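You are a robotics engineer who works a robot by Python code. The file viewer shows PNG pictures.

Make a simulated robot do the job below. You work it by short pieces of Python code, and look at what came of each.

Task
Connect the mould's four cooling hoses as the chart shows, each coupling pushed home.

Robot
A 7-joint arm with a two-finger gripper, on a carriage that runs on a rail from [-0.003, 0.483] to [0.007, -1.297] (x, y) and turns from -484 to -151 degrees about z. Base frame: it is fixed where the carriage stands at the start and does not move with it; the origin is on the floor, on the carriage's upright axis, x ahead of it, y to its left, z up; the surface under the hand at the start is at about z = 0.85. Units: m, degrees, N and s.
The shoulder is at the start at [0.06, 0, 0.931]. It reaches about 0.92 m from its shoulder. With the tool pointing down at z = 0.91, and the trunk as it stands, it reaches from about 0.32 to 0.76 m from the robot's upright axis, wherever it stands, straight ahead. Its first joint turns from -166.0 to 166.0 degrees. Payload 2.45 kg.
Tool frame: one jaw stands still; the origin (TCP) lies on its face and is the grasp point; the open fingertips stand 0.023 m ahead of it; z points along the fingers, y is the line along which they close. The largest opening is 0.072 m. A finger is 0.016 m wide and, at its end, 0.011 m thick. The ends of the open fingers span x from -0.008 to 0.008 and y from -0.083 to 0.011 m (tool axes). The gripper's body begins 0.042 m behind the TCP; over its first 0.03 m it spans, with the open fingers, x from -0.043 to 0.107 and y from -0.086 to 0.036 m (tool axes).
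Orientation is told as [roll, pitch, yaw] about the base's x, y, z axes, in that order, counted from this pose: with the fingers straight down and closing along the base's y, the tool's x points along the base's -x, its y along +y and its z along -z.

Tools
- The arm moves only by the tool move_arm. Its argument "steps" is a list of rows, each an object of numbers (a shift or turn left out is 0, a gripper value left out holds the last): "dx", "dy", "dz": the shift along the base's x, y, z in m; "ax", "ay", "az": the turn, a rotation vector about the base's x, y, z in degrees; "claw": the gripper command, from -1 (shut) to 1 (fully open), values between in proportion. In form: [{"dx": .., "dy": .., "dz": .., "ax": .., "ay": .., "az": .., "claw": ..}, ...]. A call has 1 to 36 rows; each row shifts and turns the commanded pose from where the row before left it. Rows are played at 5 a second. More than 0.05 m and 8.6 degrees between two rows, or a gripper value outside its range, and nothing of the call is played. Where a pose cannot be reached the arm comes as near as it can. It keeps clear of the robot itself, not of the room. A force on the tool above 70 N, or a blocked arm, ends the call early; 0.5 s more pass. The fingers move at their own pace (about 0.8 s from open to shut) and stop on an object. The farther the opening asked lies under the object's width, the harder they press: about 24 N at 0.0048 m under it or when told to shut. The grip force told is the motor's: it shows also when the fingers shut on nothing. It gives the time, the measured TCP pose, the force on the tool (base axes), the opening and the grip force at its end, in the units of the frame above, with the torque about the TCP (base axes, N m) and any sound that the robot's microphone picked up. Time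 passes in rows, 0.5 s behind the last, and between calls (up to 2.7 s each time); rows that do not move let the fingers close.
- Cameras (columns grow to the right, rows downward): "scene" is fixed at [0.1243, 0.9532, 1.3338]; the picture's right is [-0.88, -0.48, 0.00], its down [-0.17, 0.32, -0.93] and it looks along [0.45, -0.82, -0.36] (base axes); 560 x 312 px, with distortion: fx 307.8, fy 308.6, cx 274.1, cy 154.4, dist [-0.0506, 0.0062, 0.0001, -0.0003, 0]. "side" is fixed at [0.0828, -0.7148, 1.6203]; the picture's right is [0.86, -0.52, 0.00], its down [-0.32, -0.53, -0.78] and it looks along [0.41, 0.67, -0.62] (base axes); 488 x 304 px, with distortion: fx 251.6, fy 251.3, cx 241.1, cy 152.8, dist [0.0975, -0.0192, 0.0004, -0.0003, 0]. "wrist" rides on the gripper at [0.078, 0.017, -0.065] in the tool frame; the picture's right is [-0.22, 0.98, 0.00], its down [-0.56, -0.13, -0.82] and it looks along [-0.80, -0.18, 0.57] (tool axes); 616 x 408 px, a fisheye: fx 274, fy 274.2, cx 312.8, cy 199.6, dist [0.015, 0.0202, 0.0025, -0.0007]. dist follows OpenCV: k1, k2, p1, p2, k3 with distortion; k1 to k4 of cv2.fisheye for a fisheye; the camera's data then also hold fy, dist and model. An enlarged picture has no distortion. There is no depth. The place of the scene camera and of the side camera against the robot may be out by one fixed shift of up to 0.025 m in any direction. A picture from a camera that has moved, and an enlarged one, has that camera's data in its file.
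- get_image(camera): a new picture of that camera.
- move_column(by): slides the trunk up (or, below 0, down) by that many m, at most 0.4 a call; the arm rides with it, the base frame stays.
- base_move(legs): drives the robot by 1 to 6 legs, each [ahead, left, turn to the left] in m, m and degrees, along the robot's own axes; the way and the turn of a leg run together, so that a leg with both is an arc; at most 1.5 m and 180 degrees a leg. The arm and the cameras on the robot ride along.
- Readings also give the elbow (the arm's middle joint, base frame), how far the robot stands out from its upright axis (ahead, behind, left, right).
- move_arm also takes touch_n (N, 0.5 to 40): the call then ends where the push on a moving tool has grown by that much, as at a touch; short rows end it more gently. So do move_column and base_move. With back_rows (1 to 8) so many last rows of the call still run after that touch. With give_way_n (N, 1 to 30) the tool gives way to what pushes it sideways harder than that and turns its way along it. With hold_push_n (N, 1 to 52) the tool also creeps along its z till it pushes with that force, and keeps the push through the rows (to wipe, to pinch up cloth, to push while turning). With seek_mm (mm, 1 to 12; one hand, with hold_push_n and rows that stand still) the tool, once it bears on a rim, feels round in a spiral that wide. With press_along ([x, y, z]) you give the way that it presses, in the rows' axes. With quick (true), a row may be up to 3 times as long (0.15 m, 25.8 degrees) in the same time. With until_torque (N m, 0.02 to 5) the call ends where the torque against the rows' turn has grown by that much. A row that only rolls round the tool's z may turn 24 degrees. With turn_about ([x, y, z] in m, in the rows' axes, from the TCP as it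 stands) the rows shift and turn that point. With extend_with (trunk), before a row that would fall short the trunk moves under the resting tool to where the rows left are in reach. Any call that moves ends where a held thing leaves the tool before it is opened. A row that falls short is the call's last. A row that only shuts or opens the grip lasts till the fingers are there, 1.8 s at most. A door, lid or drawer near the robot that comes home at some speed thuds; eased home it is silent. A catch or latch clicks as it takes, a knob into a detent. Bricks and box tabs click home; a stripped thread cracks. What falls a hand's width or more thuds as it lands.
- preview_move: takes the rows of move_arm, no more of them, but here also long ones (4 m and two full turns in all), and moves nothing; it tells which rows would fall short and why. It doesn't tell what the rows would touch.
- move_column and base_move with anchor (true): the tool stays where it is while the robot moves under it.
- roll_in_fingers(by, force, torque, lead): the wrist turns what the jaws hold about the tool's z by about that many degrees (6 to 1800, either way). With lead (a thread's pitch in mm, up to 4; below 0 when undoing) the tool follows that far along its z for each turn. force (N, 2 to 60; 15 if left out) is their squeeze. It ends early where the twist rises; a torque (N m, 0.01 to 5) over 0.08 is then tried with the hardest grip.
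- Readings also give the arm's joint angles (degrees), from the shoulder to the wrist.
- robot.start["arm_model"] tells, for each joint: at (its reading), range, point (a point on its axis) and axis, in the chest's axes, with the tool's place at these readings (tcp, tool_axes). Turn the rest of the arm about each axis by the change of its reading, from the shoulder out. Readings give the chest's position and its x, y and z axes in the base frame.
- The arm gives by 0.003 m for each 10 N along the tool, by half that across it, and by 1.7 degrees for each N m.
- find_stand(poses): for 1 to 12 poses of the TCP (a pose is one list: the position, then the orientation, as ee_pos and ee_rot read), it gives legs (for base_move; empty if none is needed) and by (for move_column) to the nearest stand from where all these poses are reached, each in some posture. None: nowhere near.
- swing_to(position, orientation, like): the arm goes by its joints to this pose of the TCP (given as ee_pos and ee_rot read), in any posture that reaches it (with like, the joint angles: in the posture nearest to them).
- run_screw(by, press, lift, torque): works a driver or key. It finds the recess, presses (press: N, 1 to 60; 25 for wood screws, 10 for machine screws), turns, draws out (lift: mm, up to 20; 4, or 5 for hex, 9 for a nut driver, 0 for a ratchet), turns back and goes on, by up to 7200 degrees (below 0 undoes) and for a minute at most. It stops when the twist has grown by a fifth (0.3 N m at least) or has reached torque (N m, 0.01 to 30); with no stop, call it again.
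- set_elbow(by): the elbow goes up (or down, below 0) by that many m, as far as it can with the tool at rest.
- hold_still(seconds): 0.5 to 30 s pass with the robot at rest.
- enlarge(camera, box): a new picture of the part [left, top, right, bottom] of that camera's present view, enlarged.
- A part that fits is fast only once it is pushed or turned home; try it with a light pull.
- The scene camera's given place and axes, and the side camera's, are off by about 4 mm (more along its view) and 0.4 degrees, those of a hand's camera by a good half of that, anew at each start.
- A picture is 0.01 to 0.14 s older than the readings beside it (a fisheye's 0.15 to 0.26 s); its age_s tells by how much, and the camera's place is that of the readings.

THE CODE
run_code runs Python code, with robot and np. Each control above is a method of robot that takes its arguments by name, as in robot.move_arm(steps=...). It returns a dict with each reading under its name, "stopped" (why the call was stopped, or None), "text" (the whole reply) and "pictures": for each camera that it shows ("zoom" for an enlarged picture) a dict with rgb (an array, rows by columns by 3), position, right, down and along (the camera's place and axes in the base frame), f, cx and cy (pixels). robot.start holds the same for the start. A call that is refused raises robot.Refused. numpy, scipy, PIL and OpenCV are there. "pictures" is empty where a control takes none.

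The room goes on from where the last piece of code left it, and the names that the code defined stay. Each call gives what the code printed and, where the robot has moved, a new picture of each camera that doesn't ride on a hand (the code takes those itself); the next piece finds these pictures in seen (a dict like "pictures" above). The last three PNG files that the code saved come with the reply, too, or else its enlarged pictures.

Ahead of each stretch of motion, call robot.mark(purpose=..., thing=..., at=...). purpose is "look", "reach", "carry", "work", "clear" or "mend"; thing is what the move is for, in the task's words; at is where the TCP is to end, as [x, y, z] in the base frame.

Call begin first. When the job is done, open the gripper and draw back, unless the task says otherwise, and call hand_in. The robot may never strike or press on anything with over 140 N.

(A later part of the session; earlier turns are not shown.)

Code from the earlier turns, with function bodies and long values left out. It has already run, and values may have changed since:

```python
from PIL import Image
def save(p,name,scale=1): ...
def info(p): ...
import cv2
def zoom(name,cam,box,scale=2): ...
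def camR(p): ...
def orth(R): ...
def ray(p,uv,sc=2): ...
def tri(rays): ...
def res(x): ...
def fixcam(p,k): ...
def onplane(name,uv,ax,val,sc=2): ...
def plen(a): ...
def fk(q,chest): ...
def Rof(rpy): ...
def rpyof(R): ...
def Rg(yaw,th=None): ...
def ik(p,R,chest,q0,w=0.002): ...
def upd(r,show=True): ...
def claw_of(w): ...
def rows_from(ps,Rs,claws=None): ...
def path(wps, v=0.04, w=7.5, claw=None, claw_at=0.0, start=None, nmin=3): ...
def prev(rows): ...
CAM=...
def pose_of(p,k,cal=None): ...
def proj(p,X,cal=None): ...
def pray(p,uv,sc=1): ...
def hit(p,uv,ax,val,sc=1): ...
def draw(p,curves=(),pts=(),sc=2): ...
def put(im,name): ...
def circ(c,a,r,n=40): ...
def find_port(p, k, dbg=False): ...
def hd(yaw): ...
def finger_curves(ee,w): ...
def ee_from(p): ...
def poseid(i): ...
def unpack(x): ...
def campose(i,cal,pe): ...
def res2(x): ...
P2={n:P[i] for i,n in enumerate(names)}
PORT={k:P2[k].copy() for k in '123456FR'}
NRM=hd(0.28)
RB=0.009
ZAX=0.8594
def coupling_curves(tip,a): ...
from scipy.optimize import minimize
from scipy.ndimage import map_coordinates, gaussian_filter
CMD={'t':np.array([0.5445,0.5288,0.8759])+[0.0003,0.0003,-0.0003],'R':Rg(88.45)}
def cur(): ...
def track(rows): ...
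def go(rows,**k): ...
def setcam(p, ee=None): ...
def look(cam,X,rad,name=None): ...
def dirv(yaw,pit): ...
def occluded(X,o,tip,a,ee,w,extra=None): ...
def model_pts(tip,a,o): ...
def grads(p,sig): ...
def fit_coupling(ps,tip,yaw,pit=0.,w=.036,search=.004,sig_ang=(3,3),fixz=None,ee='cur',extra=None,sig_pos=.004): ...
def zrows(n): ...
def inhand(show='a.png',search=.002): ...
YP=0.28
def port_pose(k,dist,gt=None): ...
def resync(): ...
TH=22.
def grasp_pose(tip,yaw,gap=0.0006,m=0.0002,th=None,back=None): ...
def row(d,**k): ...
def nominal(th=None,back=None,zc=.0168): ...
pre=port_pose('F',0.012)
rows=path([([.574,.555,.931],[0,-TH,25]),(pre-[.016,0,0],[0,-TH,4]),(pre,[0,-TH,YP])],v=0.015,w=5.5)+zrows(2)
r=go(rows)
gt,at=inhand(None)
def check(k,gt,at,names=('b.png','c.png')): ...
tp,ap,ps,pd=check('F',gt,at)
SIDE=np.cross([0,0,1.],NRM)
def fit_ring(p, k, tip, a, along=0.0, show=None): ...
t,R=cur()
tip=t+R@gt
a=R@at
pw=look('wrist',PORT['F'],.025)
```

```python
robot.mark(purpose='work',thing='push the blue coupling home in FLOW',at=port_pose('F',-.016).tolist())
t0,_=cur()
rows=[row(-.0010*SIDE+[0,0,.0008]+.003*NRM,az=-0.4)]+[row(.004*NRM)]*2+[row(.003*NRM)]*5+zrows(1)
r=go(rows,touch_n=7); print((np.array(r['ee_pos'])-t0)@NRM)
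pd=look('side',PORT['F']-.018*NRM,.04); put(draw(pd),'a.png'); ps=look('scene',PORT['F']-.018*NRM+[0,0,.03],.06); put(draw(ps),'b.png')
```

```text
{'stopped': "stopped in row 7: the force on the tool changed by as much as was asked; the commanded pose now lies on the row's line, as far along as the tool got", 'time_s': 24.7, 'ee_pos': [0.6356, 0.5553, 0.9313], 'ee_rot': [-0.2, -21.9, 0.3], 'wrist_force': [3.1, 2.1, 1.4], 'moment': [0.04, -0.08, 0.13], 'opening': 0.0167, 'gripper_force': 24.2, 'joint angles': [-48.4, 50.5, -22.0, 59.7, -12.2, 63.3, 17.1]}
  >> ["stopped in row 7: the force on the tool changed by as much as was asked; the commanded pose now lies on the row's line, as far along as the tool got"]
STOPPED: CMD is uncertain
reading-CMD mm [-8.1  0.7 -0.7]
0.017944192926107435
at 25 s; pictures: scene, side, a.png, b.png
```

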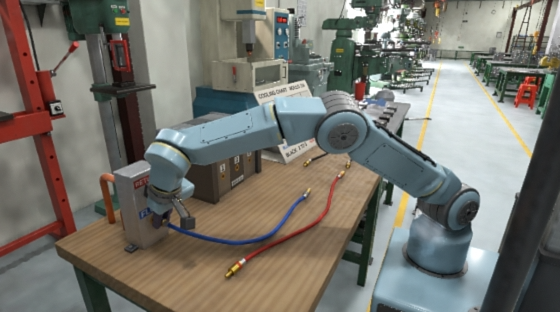

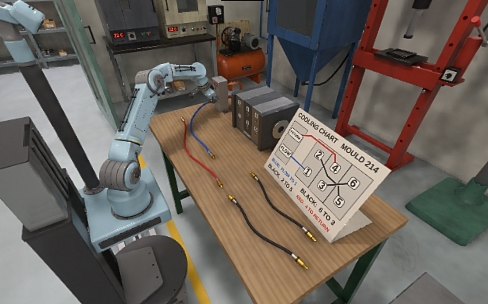

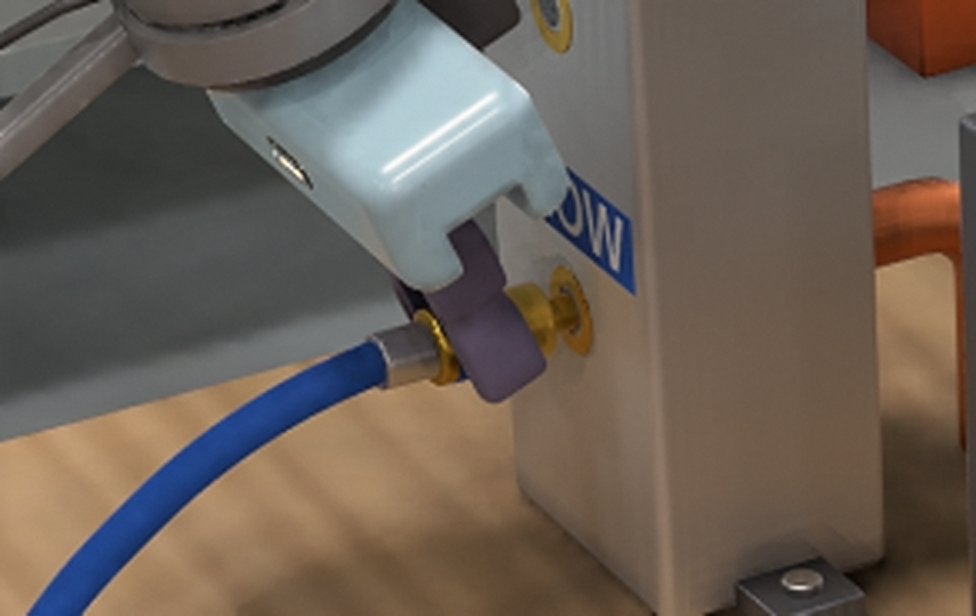

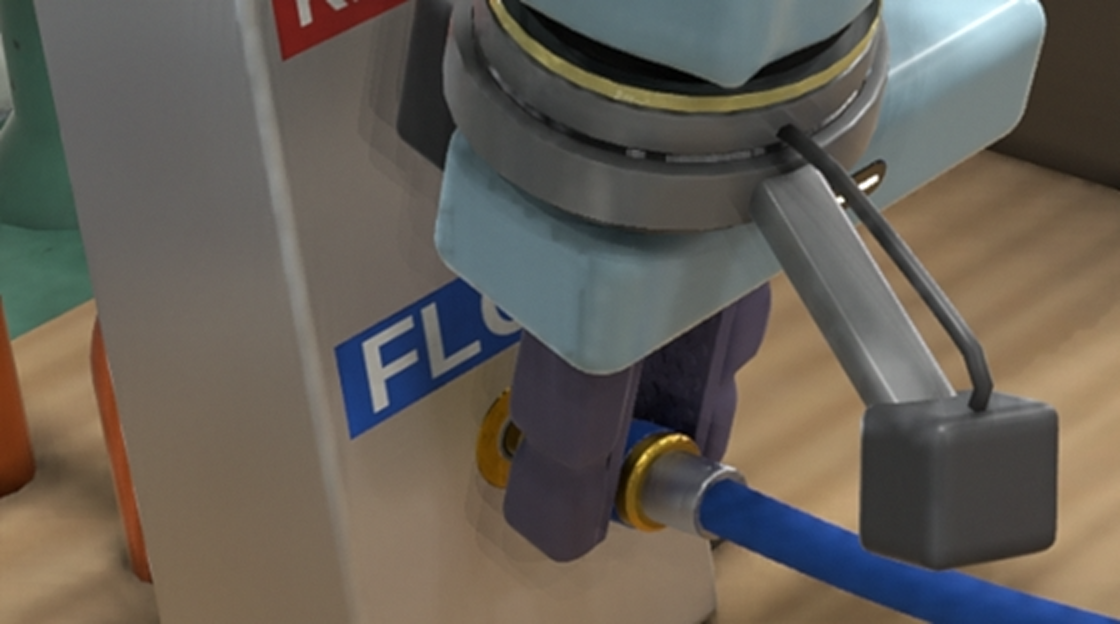

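```python
CMD['t']=CMD['t']-.0083*NRM
t0,_=cur()
rows=[row(.002*NRM+.0003*SIDE+[0,0,.0002])]+[row(.002*NRM)]*7+zrows(1)
r=go(rows,touch_n=32); print((np.array(r['ee_pos'])-t0)@NRM); print(r['text'])
pd=look('side',PORT['F']-.018*NRM,.04); put(draw(pd),'a.png'); ps=look('scene',PORT['F']-.018*NRM+[0,0,.03],.06); put(draw(ps),'b.png')
```

```text
{'stopped': None, 'time_s': 26.6, 'ee_pos': [0.6451, 0.5552, 0.9313], 'ee_rot': [0.0, -21.2, -0.1], 'wrist_force': [-19.0, -3.7, -2.1], 'moment': [-0.02, -0.07, -0.1], 'opening': 0.0167, 'gripper_force': 24.6, 'joint angles': [-47.2, 52.4, -21.7, 55.8, -12.6, 66.3, 15.9]}
  >> ['heard: snap']
reading-CMD mm [-6.3  0.3 -0.9]
0.009743590796560658
time_s: 26.6
ee_pos: [0.6451, 0.5552, 0.9313]
ee_rot: [0.0, -21.2, -0.1]
wrist_force: [-19.0, -3.7, -2.1]
moment: [-0.02, -0.07, -0.1]
opening: 0.0167
gripper_force: 24.6
joint angles: [-47.2, 52.4, -21.7, 55.8, -12.6, 66.3, 15.9]
elbow: [0.3026, 0.391, 1.1511]
joints allow a turn about the tool's z of: [190.0, -210.0]
trunk travel left (down, up): [-0.414, 0.176]
robot x, y, heading: [-0.0026, 0.1489, 0.1]
stands out: [0.668, 0.228, 0.545, 1.656]
chest position: [-0.0028, 0.1488, 0.9316]
chest axes: [[1.0, 0.0001, 0.0013], [-0.0001, 1.0, 0.0003], [-0.0013, -0.0003, 1.0]]
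heard: snap
at 27 s; pictures: scene, side, a.png, b.png
```

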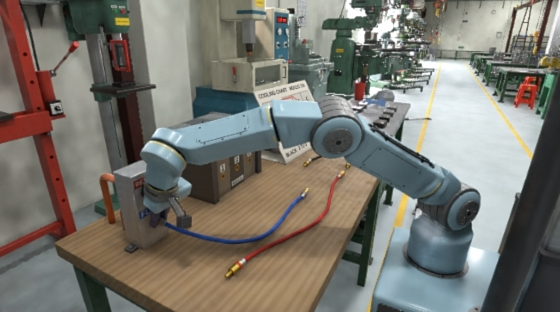

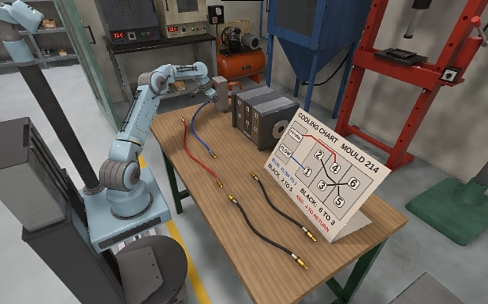

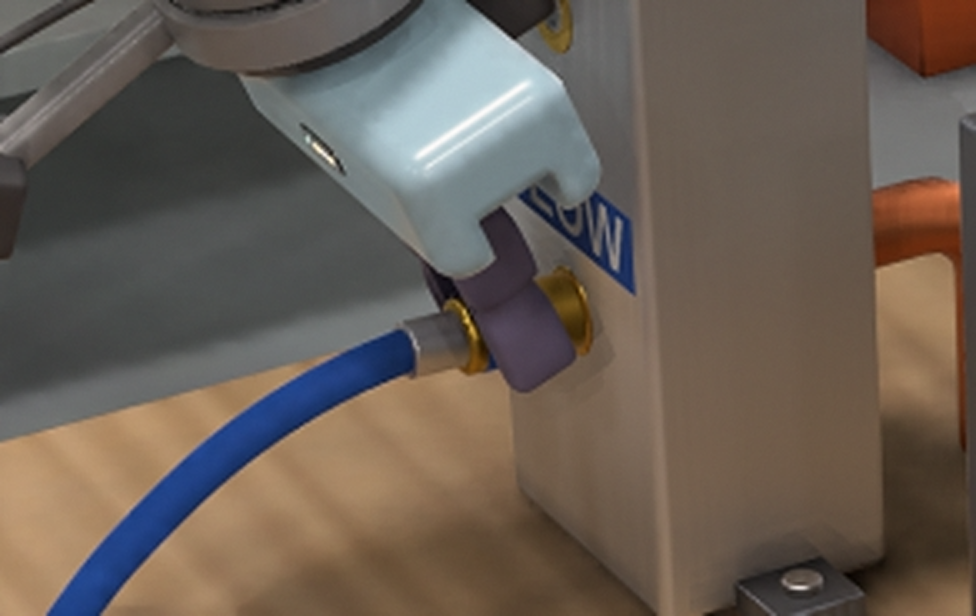

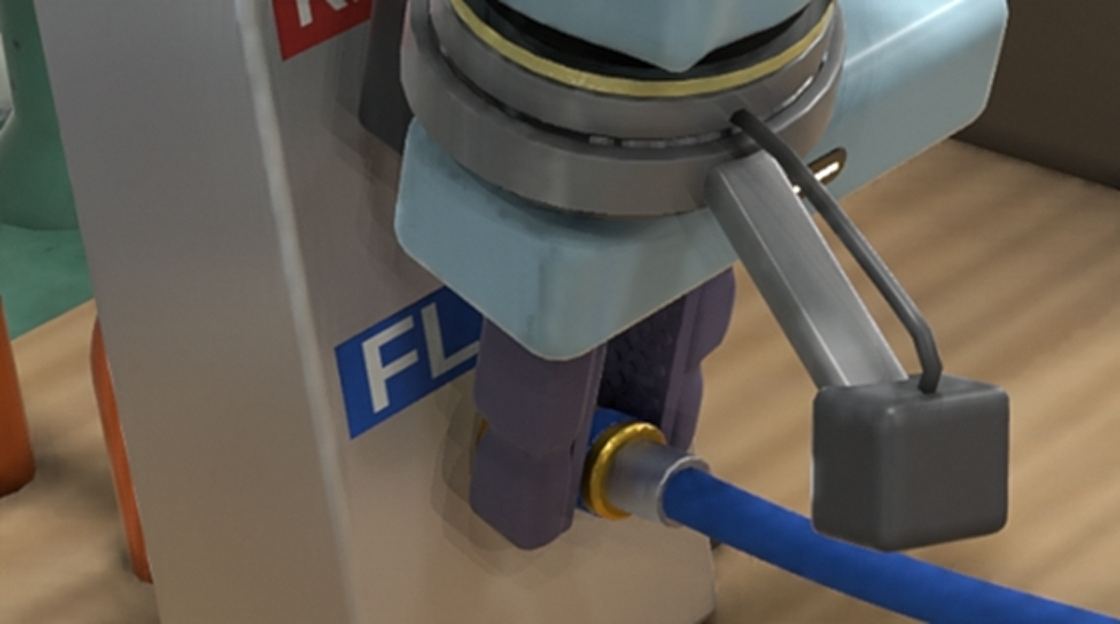

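```python
r=go([row(-.004*NRM),row(-.004*NRM),row(-.002*NRM)]+zrows(2))
pd=look('side',PORT['F']-.018*NRM,.04); put(draw(pd,[coupling_curves(PORT['F']+.016*NRM,NRM)[i] for i in(2,7)]),'a.png')
gt,at=inhand('b.png')
```

```text
{'stopped': None, 'time_s': 27.8, 'ee_pos': [0.6448, 0.5548, 0.9308], 'ee_rot': [0.1, -22.1, 0.2], 'wrist_force': [10.1, 2.7, -1.1], 'moment': [0.1, -0.16, 0.21], 'opening': 0.0167, 'gripper_force': 23.9, 'joint angles': [-47.8, 51.4, -21.9, 57.8, -12.4, 63.8, 16.7]}
  >> ['mean force: [9.47, 3.37, -0.76]']
reading-CMD mm [ 3.4 -0.  -1.4]
tip [0.6797 0.5462 0.9161] yaw -0.46 pitch -0.40 cost -1.10
 in tool: axis at x=0 [ 0.   -8.38 17.08] back 31.9 dir [-0.9245 -0.006   0.381 ]
at 28 s; pictures: scene, side, a.png, b.png
```

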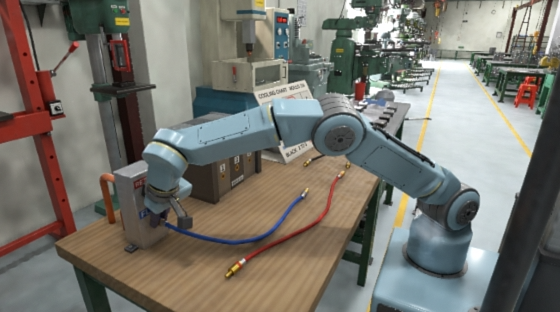

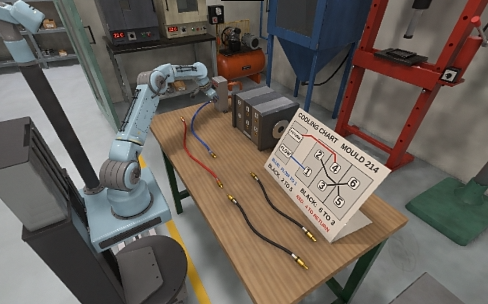

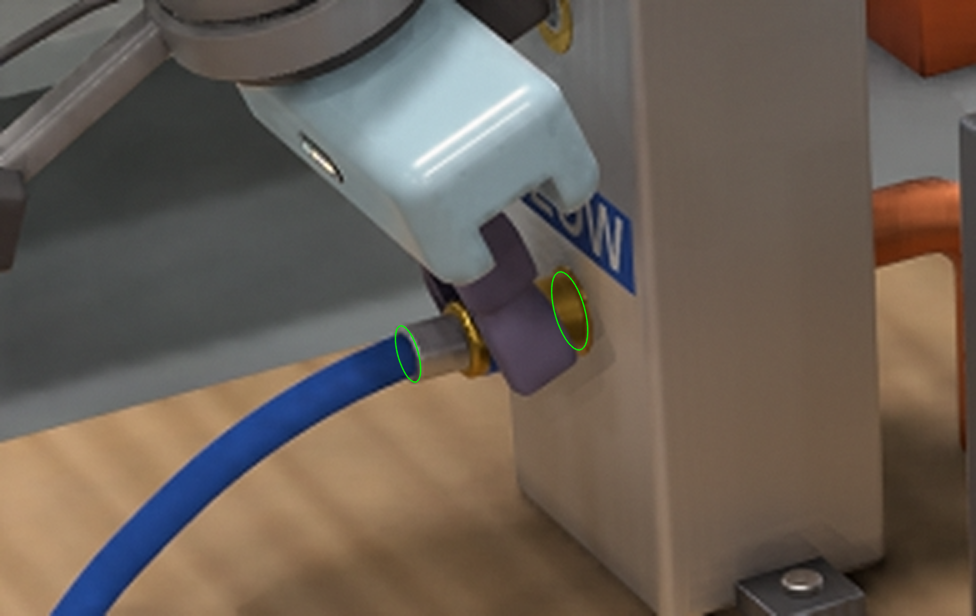

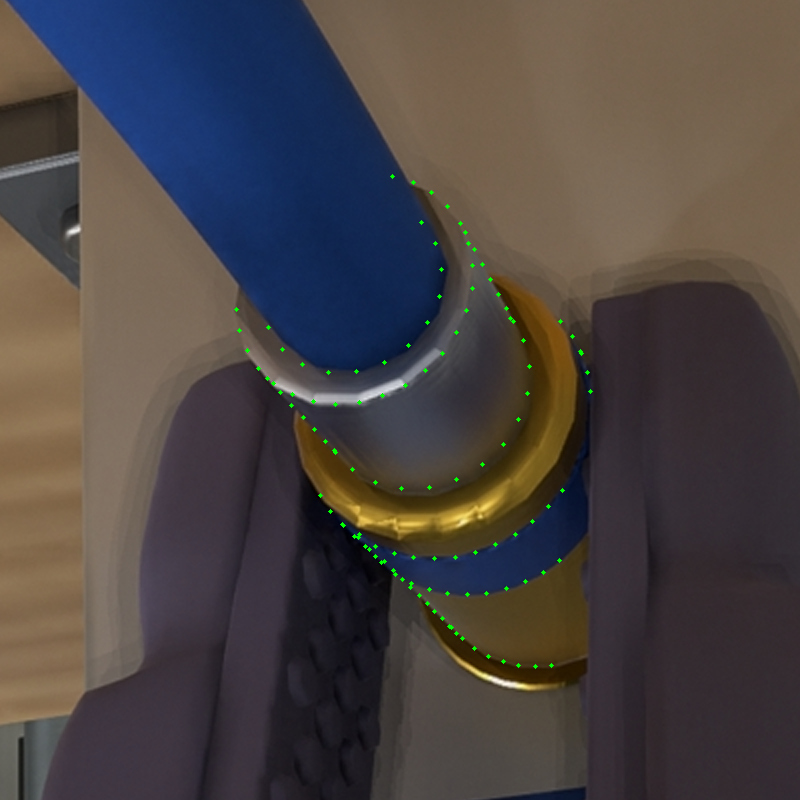

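```python
def fullray(cam,uv):
    c=CAM[cam]; K=np.array([[c['fx'],0,c['cx']],[0,c['fy'],c['cy']],[0,0,1.]]); n=cv2.undistortPoints(np.array([[uv]],float),K,np.array(c['dist'],float)).ravel()
    R,t=pose_of(robot.start['pictures'][cam],c['k']); d=R@[n[0],n[1],1]; return t,d/np.linalg.norm(d)
def fullhit(cam,uv,z=ZAX): t,d=fullray(cam,uv); return t+d*(z-t[2])/d[2]
X=fullhit('scene',(307,192)); print(X,fullhit('side',(211,155)))
ps=look('scene',X,.06); pd=look('side',X,.06); put(draw(ps),'a.png'); put(draw(pd),'b.png')
put(draw(look('side',[.45,.33,.86],.3)),'c.png')
```

```text
[0.4436 0.1497 0.8594] [0.4397 0.1557 0.8594]
at 28 s; pictures: a.png, b.png, c.png
```

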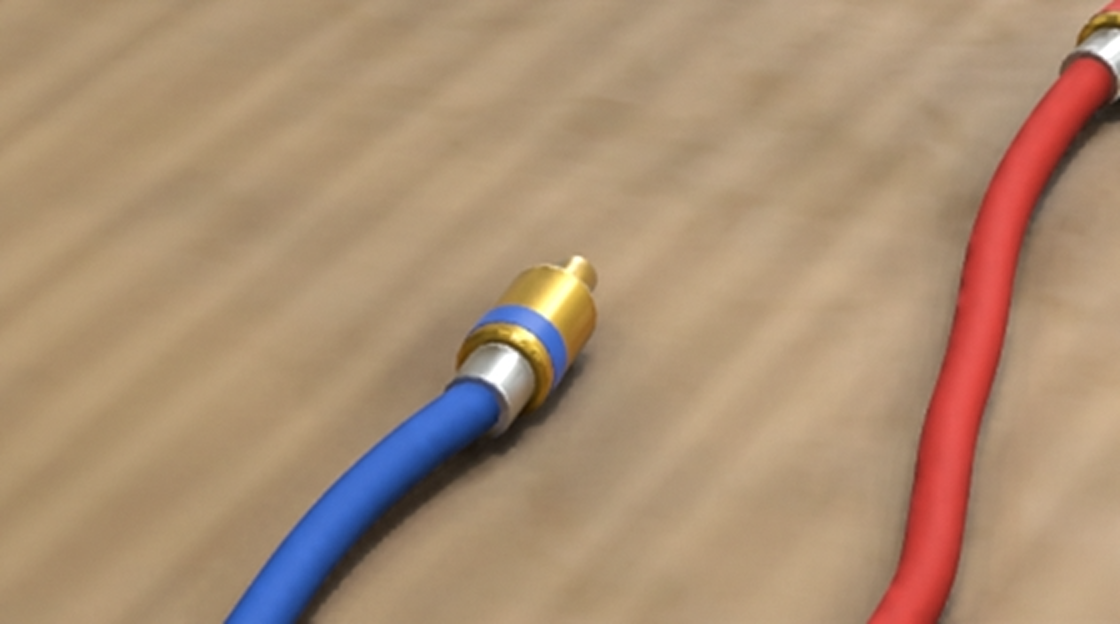

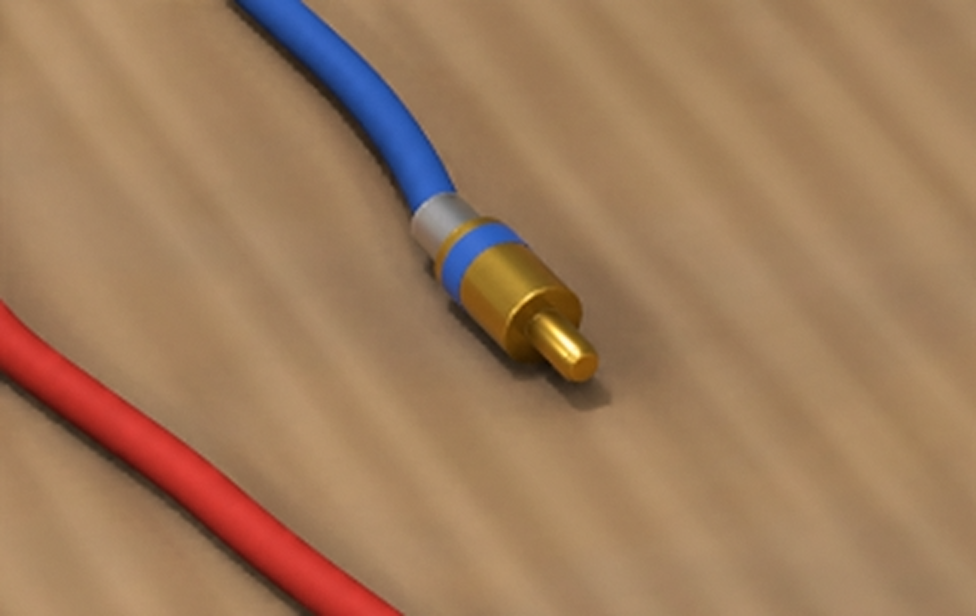

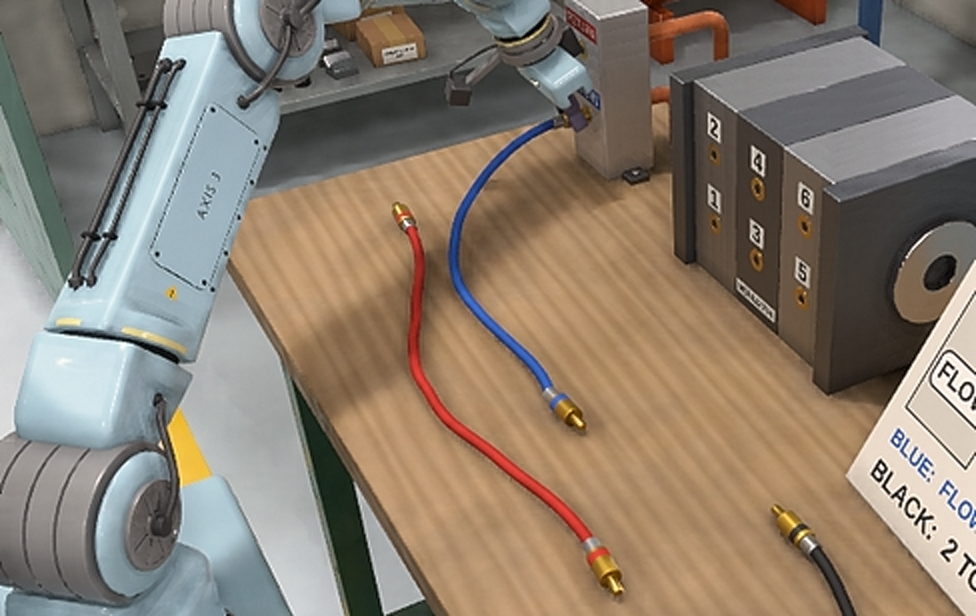

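```python
def locate(ps_,hints,w=.036,fixz=ZAX):
    T=tri([pray(p,h[0],2) for p,h in zip(ps_,hints)]) if len(ps_)>1 else hit(ps_[0],hints[0][0],2,ZAX,2)
    F=tri([pray(p,h[1],2) for p,h in zip(ps_,hints)]) if len(ps_)>1 else hit(ps_[0],hints[0][1],2,ZAX,2)
    d=T-F; print('hint',T,np.linalg.norm(d))
    tp,ap,ims=fit_coupling(ps_,T,np.degrees(np.arctan2(d[1],d[0])),np.degrees(np.arcsin(d[2]/np.linalg.norm(d))),search=0,ee=None,fixz=fixz)
    return tp,float(np.degrees(np.arctan2(ap[1],ap[0]))),ap,ims
tp,yaw,ap,ims=locate([pd,ps],[((584,367),(433,212)),((582,270),(478,403))])
TH=22.5; BACK=0.033
g,Rg_=grasp_pose(tp,yaw); pre=g-0.024*Rg_[:,2]+.001*Rg_[:,1]
t,R=cur()
robot.mark(purpose='clear',thing='blue coupling in FLOW',at=(t-.05*R[:,2]).tolist())
r=go([row(.003*NRM,claw=0.0),row(.002*SIDE)])
t,R=cur()
rows=path([(t-.04*R[:,2]+.001*SIDE,[0,-22,0]),([.555,.49,.99],[0,-TH,-15]),(g-.085*Rg_[:,2]+[.02,.03,0],[0,-TH,yaw+8]),(pre,[0,-TH,yaw])],v=0.045)+zrows(2); prev(rows)
robot.mark(purpose='reach',thing='blue hose, free coupling',at=g.tolist())
r=go(rows)
def refine(tp,yaw,name='a.png',search=.004):
    pw=look('wrist',tp-.035*hd(yaw),.04); tp2,ap2,ims=fit_coupling([pw],tp,yaw,0,search=search); put(ims[0][150:1100,150:1100],name); return tp2,float(np.degrees(np.arctan2(ap2[1],ap2[0]))),ap2
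tp2,yaw2,ap2=refine(tp,yaw)
```

```text
hint [0.4499 0.1286 0.8589] 0.059327136707183696
tip [0.4507 0.1288 0.858 ] yaw -85.53 pitch -0.34 cost -4.33
{'stopped': None, 'time_s': 28.6, 'ee_pos': [0.6419, 0.5559, 0.9316], 'ee_rot': [-0.1, -22.0, 0.0], 'wrist_force': [0.0, -0.7, 0.8], 'moment': [-0.02, -0.04, -0.01], 'opening': 0.0357, 'gripper_force': 0.1, 'joint angles': [-47.8, 51.8, -22.0, 57.1, -12.6, 64.9, 16.7]}
reading-CMD mm [-2.4 -1.  -0.6]
18 every row is in reach
{'stopped': None, 'time_s': 32.3, 'ee_pos': [0.4559, 0.1792, 0.8966], 'ee_rot': [-0.1, -22.4, -85.1], 'wrist_force': [0.3, 0.2, -0.1], 'moment': [0.01, 0.01, 0.0], 'opening': 0.0357, 'gripper_force': 0.0, 'joint angles': [-56.8, 30.2, -55.5, 122.4, -8.6, 46.2, 75.8]}
  >> ['mean force: [-0.44, -0.41, -0.51]']
reading-CMD mm [-1.6  1.2 -0.4]
tip [0.4501 0.1288 0.8597] yaw -86.17 pitch 0.37 cost -1.65
 in tool: axis at x=0 [  0.   -10.81  40.59] back 33.0 dir [-0.9263 -0.0112  0.3766]
at 32 s; pictures: scene, side, a.png
```

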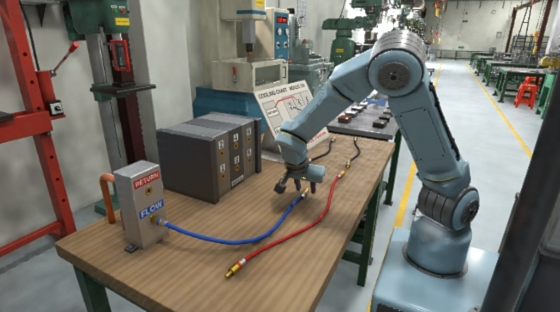

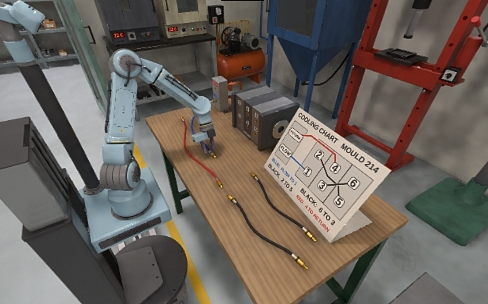

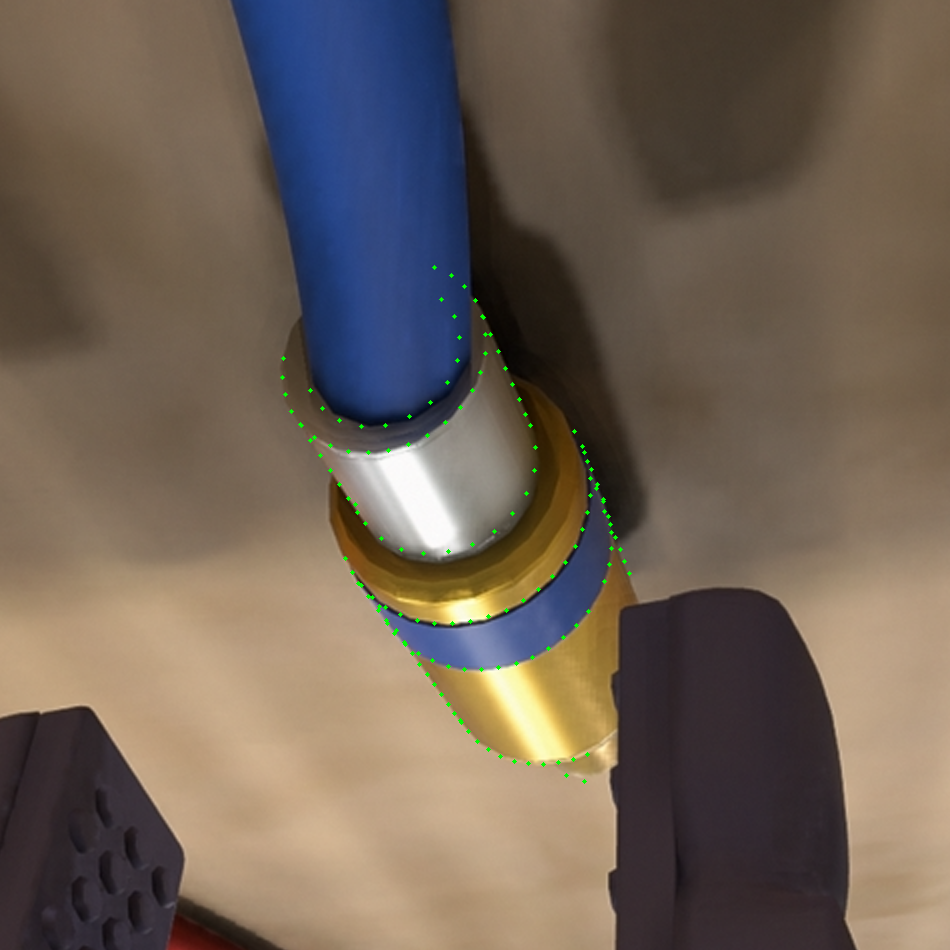

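```python
def descend(tp,yaw,back=.0338,zc=.0171,gap=.0007):
    R=Rg(yaw); g=tp-back*hd(yaw)-R@np.array([0,-(RB+gap),zc]); t,_=cur()
    rows=path([((t+g)/2+.0004*R[:,1],[0,-TH,yaw]),(g,[0,-TH,yaw])],v=0.009)
    r=go(rows+zrows(1)+[dict(claw=-1)]); return r
tp2[2]=tp2[2]-.035*ap2[2]
r=descend(tp2,(yaw+yaw2)/2)
GT,AT=nominal(zc=.0171)
gt,at=inhand('a.png')
```

```text
{'stopped': None, 'time_s': 34.4, 'ee_pos': [0.4554, 0.1692, 0.8749], 'ee_rot': [-0.1, -22.3, -85.8], 'wrist_force': [-0.6, 0.4, 0.0], 'moment': [0.02, -0.02, 0.03], 'opening': 0.0167, 'gripper_force': 23.8, 'joint angles': [-53.8, 32.3, -53.4, 123.9, -5.7, 41.9, 75.7]}
  >> ['mean force: [-0.27, 0.0, 0.25]']
reading-CMD mm [-1.5 -0.5 -0.4]
tip [0.4511 0.1299 0.8591] yaw -86.02 pitch 0.20 cost -1.17
 in tool: axis at x=0 [ 0.   -8.49 17.61] back 32.6 dir [-0.9252 -0.003   0.3795]
at 34 s; pictures: scene, side, a.png
```

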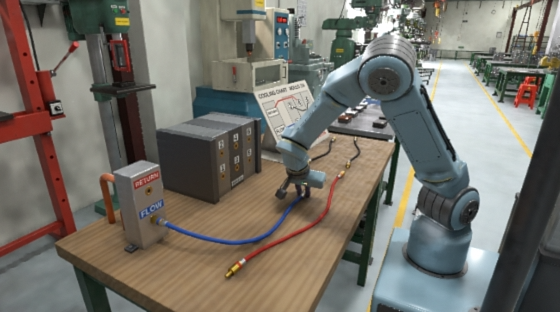

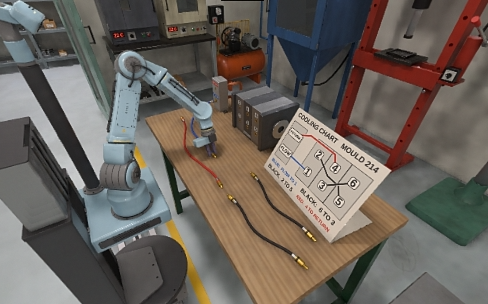

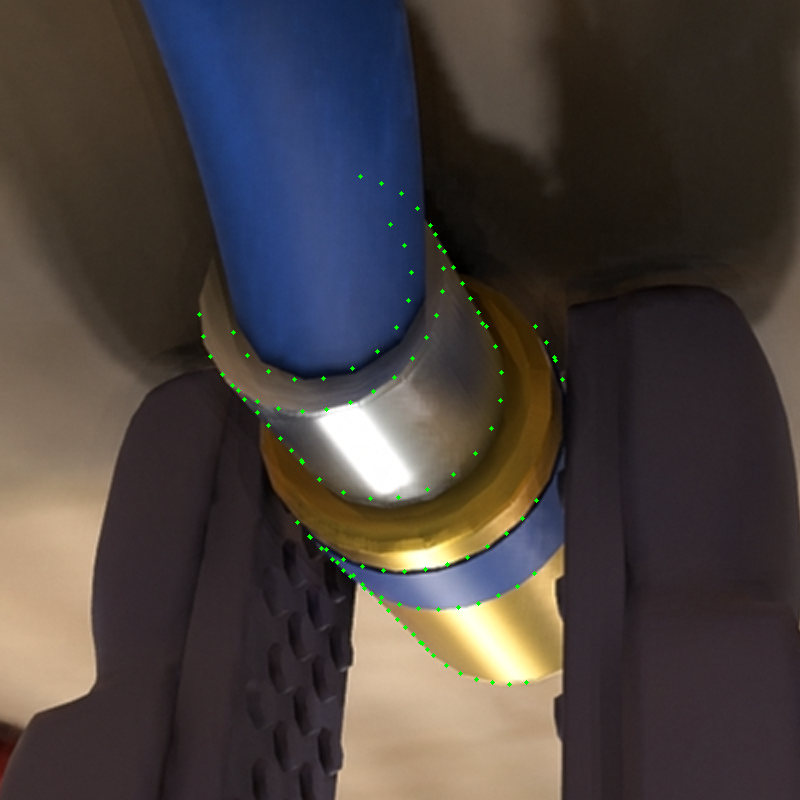

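```python
GT,AT=nominal(back=.0326,zc=.0175)
t,R=cur(); pre=port_pose('1',0.012); print(pre)
rows=[row([0,0,.003]),row([0,0,.006])]; st=(t+[0,0,.009],R)
rows+=path([(t+[.012,.012,.032],[0,-TH,-78]),([.53,.235,.931],[0,-TH,-42]),(pre-[.025,.004,0],[0,-TH,-7]),(pre,[0,-TH,YP])],v=0.02,w=5.5,start=st)+zrows(2); prev(rows)
robot.mark(purpose='carry',thing='blue hose coupling to port 1',at=pre.tolist())
r=go(rows)
if r['stopped']: resync()
def align(k):
    gt,at=inhand(None); tp,ap,ps,pd=check(k,gt,at)
    t,R=cur(); tip=t+R@gt; a=R@at; d=tip-PORT[k]
    pw=look('wrist',PORT[k],.025); x=fit_ring(pw,k,tip,a,0,'a.png'); put(np.asarray(Image.open('a.png'))[250:950,250:950],'a.png')
    print('wrist ring',x,'tip rel port: side %.2f up %.2f'%(d@SIDE*1000-x[0],d[2]*1000-x[1]))
    for j in '123456FR':
        if j!=k and np.linalg.norm(PORT[j]-PORT[k])<.11:
            try: find_port(look('wrist',PORT[j],.03),j,True)
            except Exception as e: pass
    return gt,at
gt,at=align('1')
```

```text
[0.6182 0.2855 0.9313]
22 every row is in reach
{'stopped': None, 'time_s': 38.9, 'ee_pos': [0.6183, 0.286, 0.9308], 'ee_rot': [-0.2, -22.5, 0.4], 'wrist_force': [1.3, 0.3, -0.9], 'moment': [-0.01, 0.0, -0.03], 'opening': 0.0167, 'gripper_force': 23.8, 'joint angles': [-25.0, 29.3, -13.1, 99.2, -7.5, 35.3, 4.1]}
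  >> ['mean force: [-0.29, 0.08, -0.34]']
reading-CMD mm [ 0.1  0.5 -0.5]
tip [0.6579 0.277  0.9151] yaw -0.16 pitch 0.30 cost -0.96
 in tool: axis at x=0 [ 0.   -8.46 17.69] back 32.9 dir [-0.9259 -0.0077  0.3778]
tip [0.6586 0.2773 0.9141] yaw -0.14 pitch -0.20 cost -1.78
 in tool: axis at x=0 [-0.   -8.15 18.48] back 33.2 dir [-0.9225 -0.0074  0.3859]
hand model along -11.7 side -0.21 up -0.00
fixed cams along -11.0 side 0.11 up -1.02
wrist ring [-0.7677  0.3001] tip rel port: side 0.55 up -0.30
2 [-0.    0.21 -9.45] 21.4 32.5
3 [ 0.   -0.77 -0.48] 20.6 21.0
4 [ 0.03 -6.04 10.91] 15.6 28.2
at 39 s; pictures: scene, side, b.png, c.png, a.png
```

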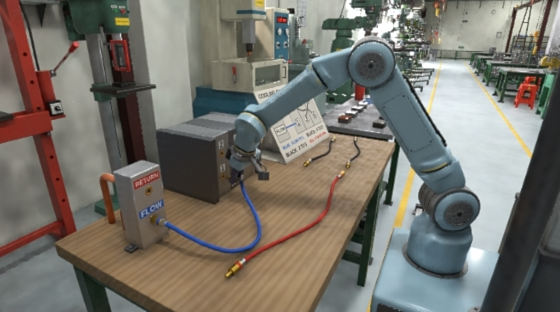

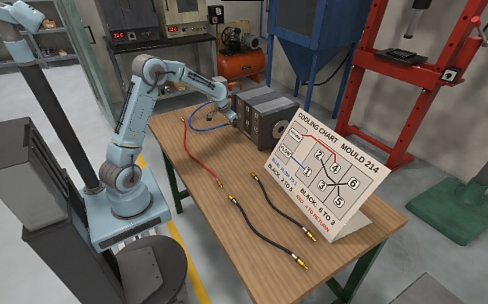

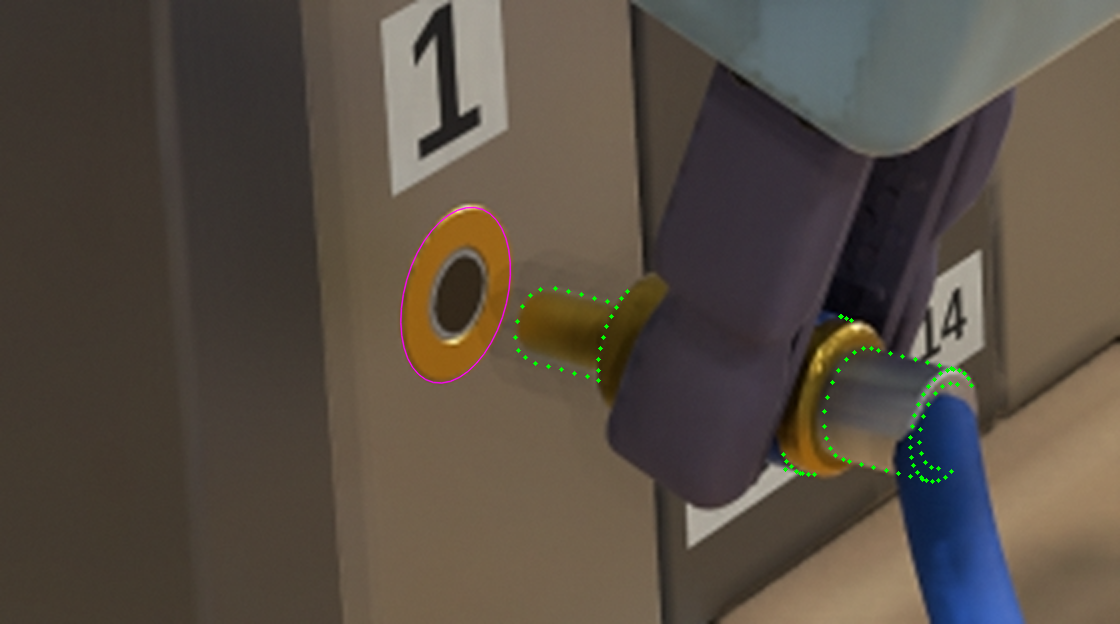

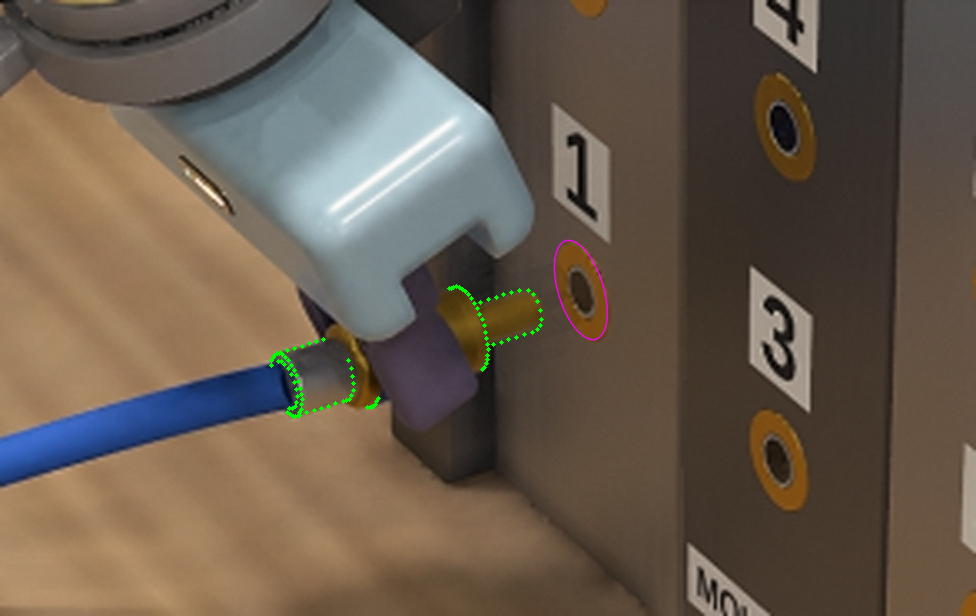

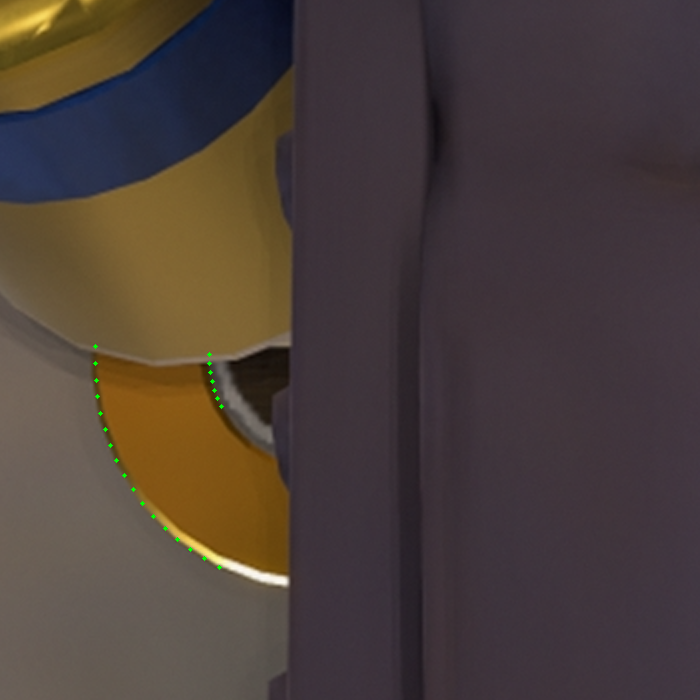

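```python
def push_home(k,along,side,up,thing,over=.0055,az=0.,ay=0.):
    t0,_=cur(); L=-along/1000+.016+over
    robot.mark(purpose='work',thing=thing,at=(t0+(L-over)*NRM).tolist())
    first=row(.003*NRM-side/1000*SIDE-[0,0,up/1000],az=az,ay=ay); n=int(np.ceil((L-.003)/.0035))
    r=go([first]+[row((L-.003)/n*NRM)]*n+zrows(1),touch_n=34); print('travel mm',(np.array(r['ee_pos'])-t0)@NRM*1000,'of',(L-over)*1000)
    return r
def tug(k,r):
    back=-r['wrist_force'][0]*.00033+.0033
    r=go([row(-back*.55*NRM),row(-back*.45*NRM)]+zrows(2)); seat(k); return r
def seat(k,names=('a.png','b.png')):
    cv=[coupling_curves(PORT[k]+.016*NRM,NRM)[i] for i in(2,7)]
    put(draw(look('side',PORT[k]-.018*NRM,.04),cv),names[0]); put(draw(look('scene',PORT[k]-.018*NRM,.035),cv),names[1])
r=push_home('1',-11.2,0.3,-0.6,'push the blue coupling home in port 1',az=.3)
if 'snap' in r['text'] and not r['stopped']: r=tug('1',r)
else: seat('1')
```

```text
{'stopped': None, 'time_s': 41.3, 'ee_pos': [0.6437, 0.2858, 0.9309], 'ee_rot': [-0.2, -21.7, 0.5], 'wrist_force': [-14.7, -0.2, 0.3], 'moment': [-0.02, 0.17, -0.13], 'opening': 0.0167, 'gripper_force': 24.1, 'joint angles': [-22.8, 32.7, -12.0, 92.4, -7.8, 39.9, 1.3]}
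  >> ['heard: snap']
reading-CMD mm [-7.2  0.4 -1. ]
travel mm 25.474566240103655 of 27.200000000000003
{'stopped': None, 'time_s': 42.2, 'ee_pos': [0.6442, 0.2839, 0.9315], 'ee_rot': [-0.2, -22.7, 0.9], 'wrist_force': [7.9, 0.8, -2.5], 'moment': [0.01, -0.11, 0.05], 'opening': 0.0167, 'gripper_force': 24.3, 'joint angles': [-22.9, 32.2, -12.0, 93.7, -7.5, 37.7, 1.7]}
  >> ['mean force: [8.38, 1.35, -0.67]']
reading-CMD mm [ 1.4 -1.4 -0.4]
at 42 s; pictures: scene, side, a.png, b.png
```

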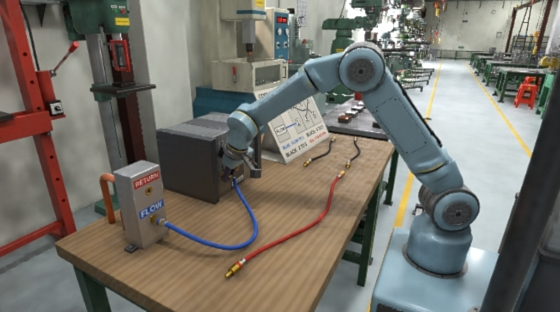

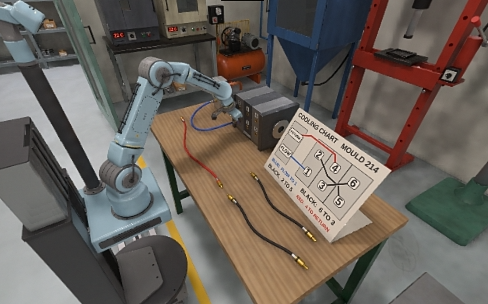

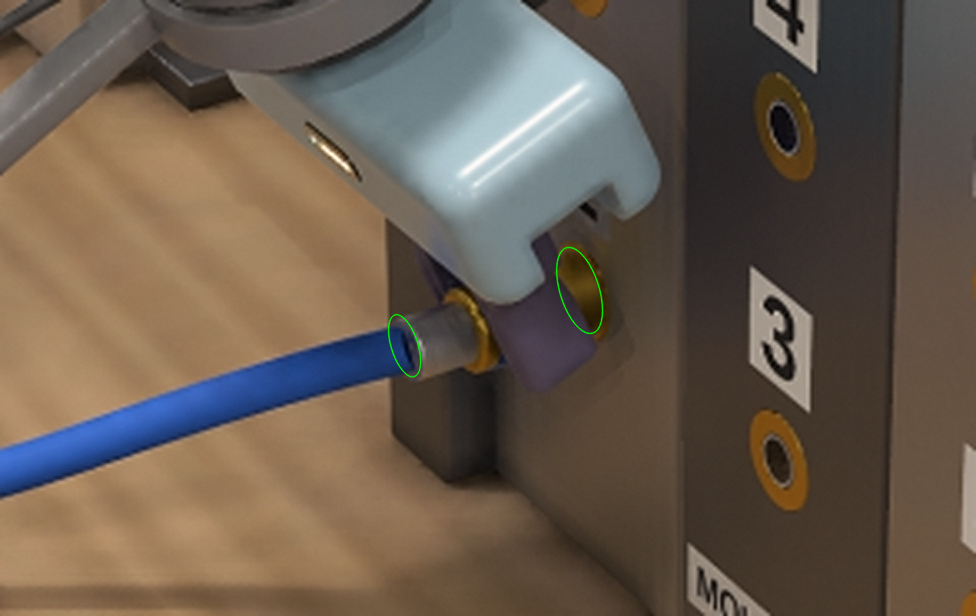

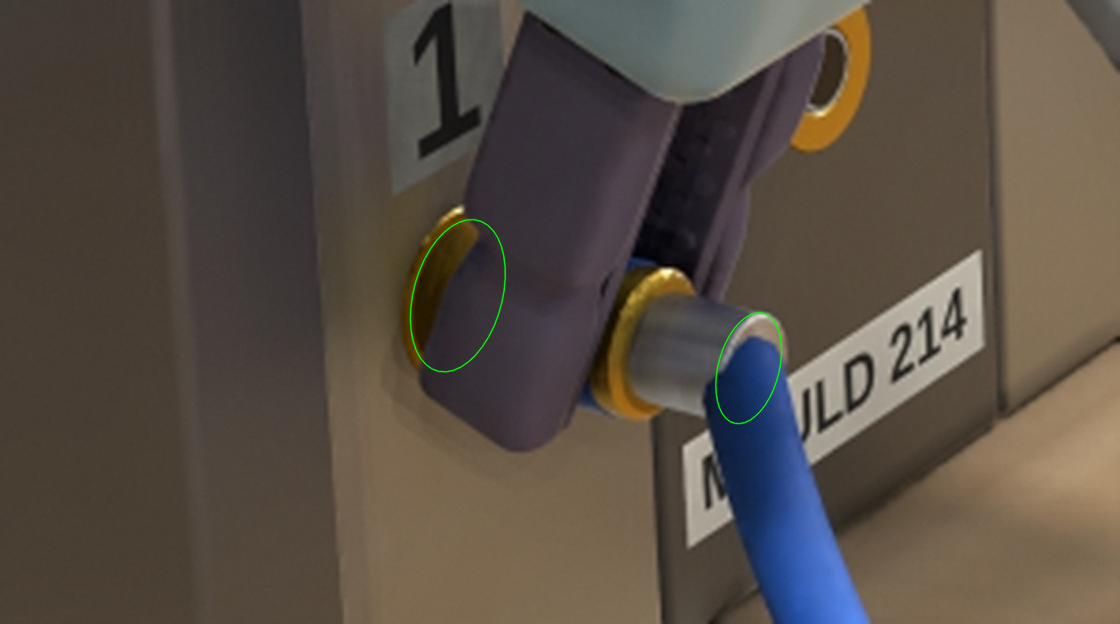

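```python
ps=look('scene',P2['K2p']-.03*hd(99.6),.05); pd=look('side',P2['K2p']-.03*hd(99.6),.05)
tp,ap,ims=fit_coupling([pd,ps],P2['K2p'],99.6,0,search=0,ee=None,fixz=ZAX); yaw=float(np.degrees(np.arctan2(ap[1],ap[0])))
def leave_rows(): return [row(.003*NRM,claw=0.0),row(.002*SIDE)]
def after(rows):
    t,R=cur()
    for r in rows: t=t+[r.get('dx',0),r.get('dy',0),r.get('dz',0)]
    return t,R
g,Rg_=grasp_pose(tp,yaw); pre=g-0.024*Rg_[:,2]+.001*Rg_[:,1]
t,R=after(leave_rows())
rows=path([(t-.04*R[:,2]+.001*SIDE,[0,-TH,0]),([.55,.2,.995],[0,-TH,18]),(g-.08*Rg_[:,2]+[.02,.04,0],[0,-TH,yaw-8]),(pre,[0,-TH,yaw])],v=0.045,start=(t,R))+zrows(2); prev(leave_rows()+rows)
```

```text
tip [ 0.3863 -0.0999  0.8579] yaw 100.09 pitch -0.26 cost -3.40
21 every row is in reach
at 42 s; pictures: scene, side, 165_zoom.png, 166_zoom.png
```

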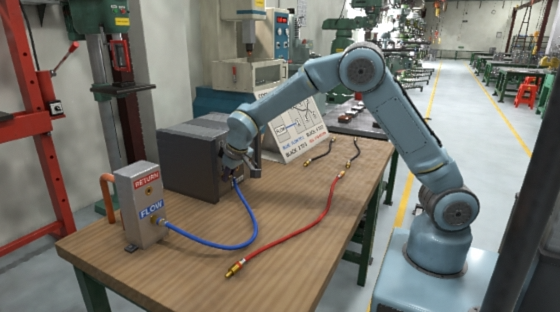

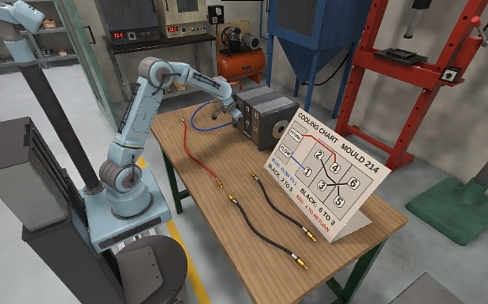

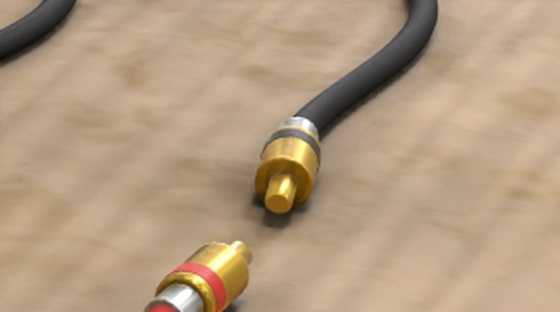

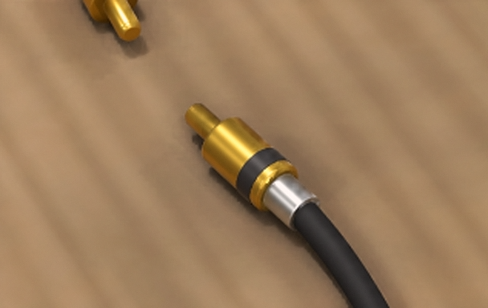

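```python
robot.mark(purpose='clear',thing='blue coupling in port 1',at=(t-.04*R[:,2]).tolist())
r=go(leave_rows())
robot.mark(purpose='reach',thing='black hose for 2 to 5, first coupling',at=g.tolist())
r=go(rows)
tp2,yaw2,ap2=refine(tp,yaw)
```

```text
{'stopped': None, 'time_s': 42.9, 'ee_pos': [0.6442, 0.2879, 0.9306], 'ee_rot': [-0.3, -22.5, 0.8], 'wrist_force': [0.0, -0.5, -0.1], 'moment': [-0.04, 0.03, 0.02], 'opening': 0.0356, 'gripper_force': 0.0, 'joint angles': [-23.2, 32.4, -12.2, 93.3, -7.7, 38.2, 2.1]}
reading-CMD mm [-1.6  0.6 -1.3]
{'stopped': None, 'time_s': 46.9, 'ee_pos': [0.3822, -0.1504, 0.8958], 'ee_rot': [-0.3, -22.2, 100.4], 'wrist_force': [-0.6, 0.2, 0.2], 'moment': [0.01, 0.0, 0.02], 'opening': 0.0356, 'gripper_force': 0.0, 'joint angles': [58.8, 31.0, 15.4, 103.8, -15.7, 75.9, -169.0]}
  >> ['mean force: [-0.08, -0.11, -0.55]']
reading-CMD mm [-2.2 -0.8 -1.2]
tip [ 0.387  -0.0995  0.8599] yaw 99.58 pitch 0.16 cost -1.27
 in tool: axis at x=0 [  0.   -11.05  40.23] back 33.4 dir [-0.9249 -0.0089  0.3801]
at 47 s; pictures: scene, side, a.png
```

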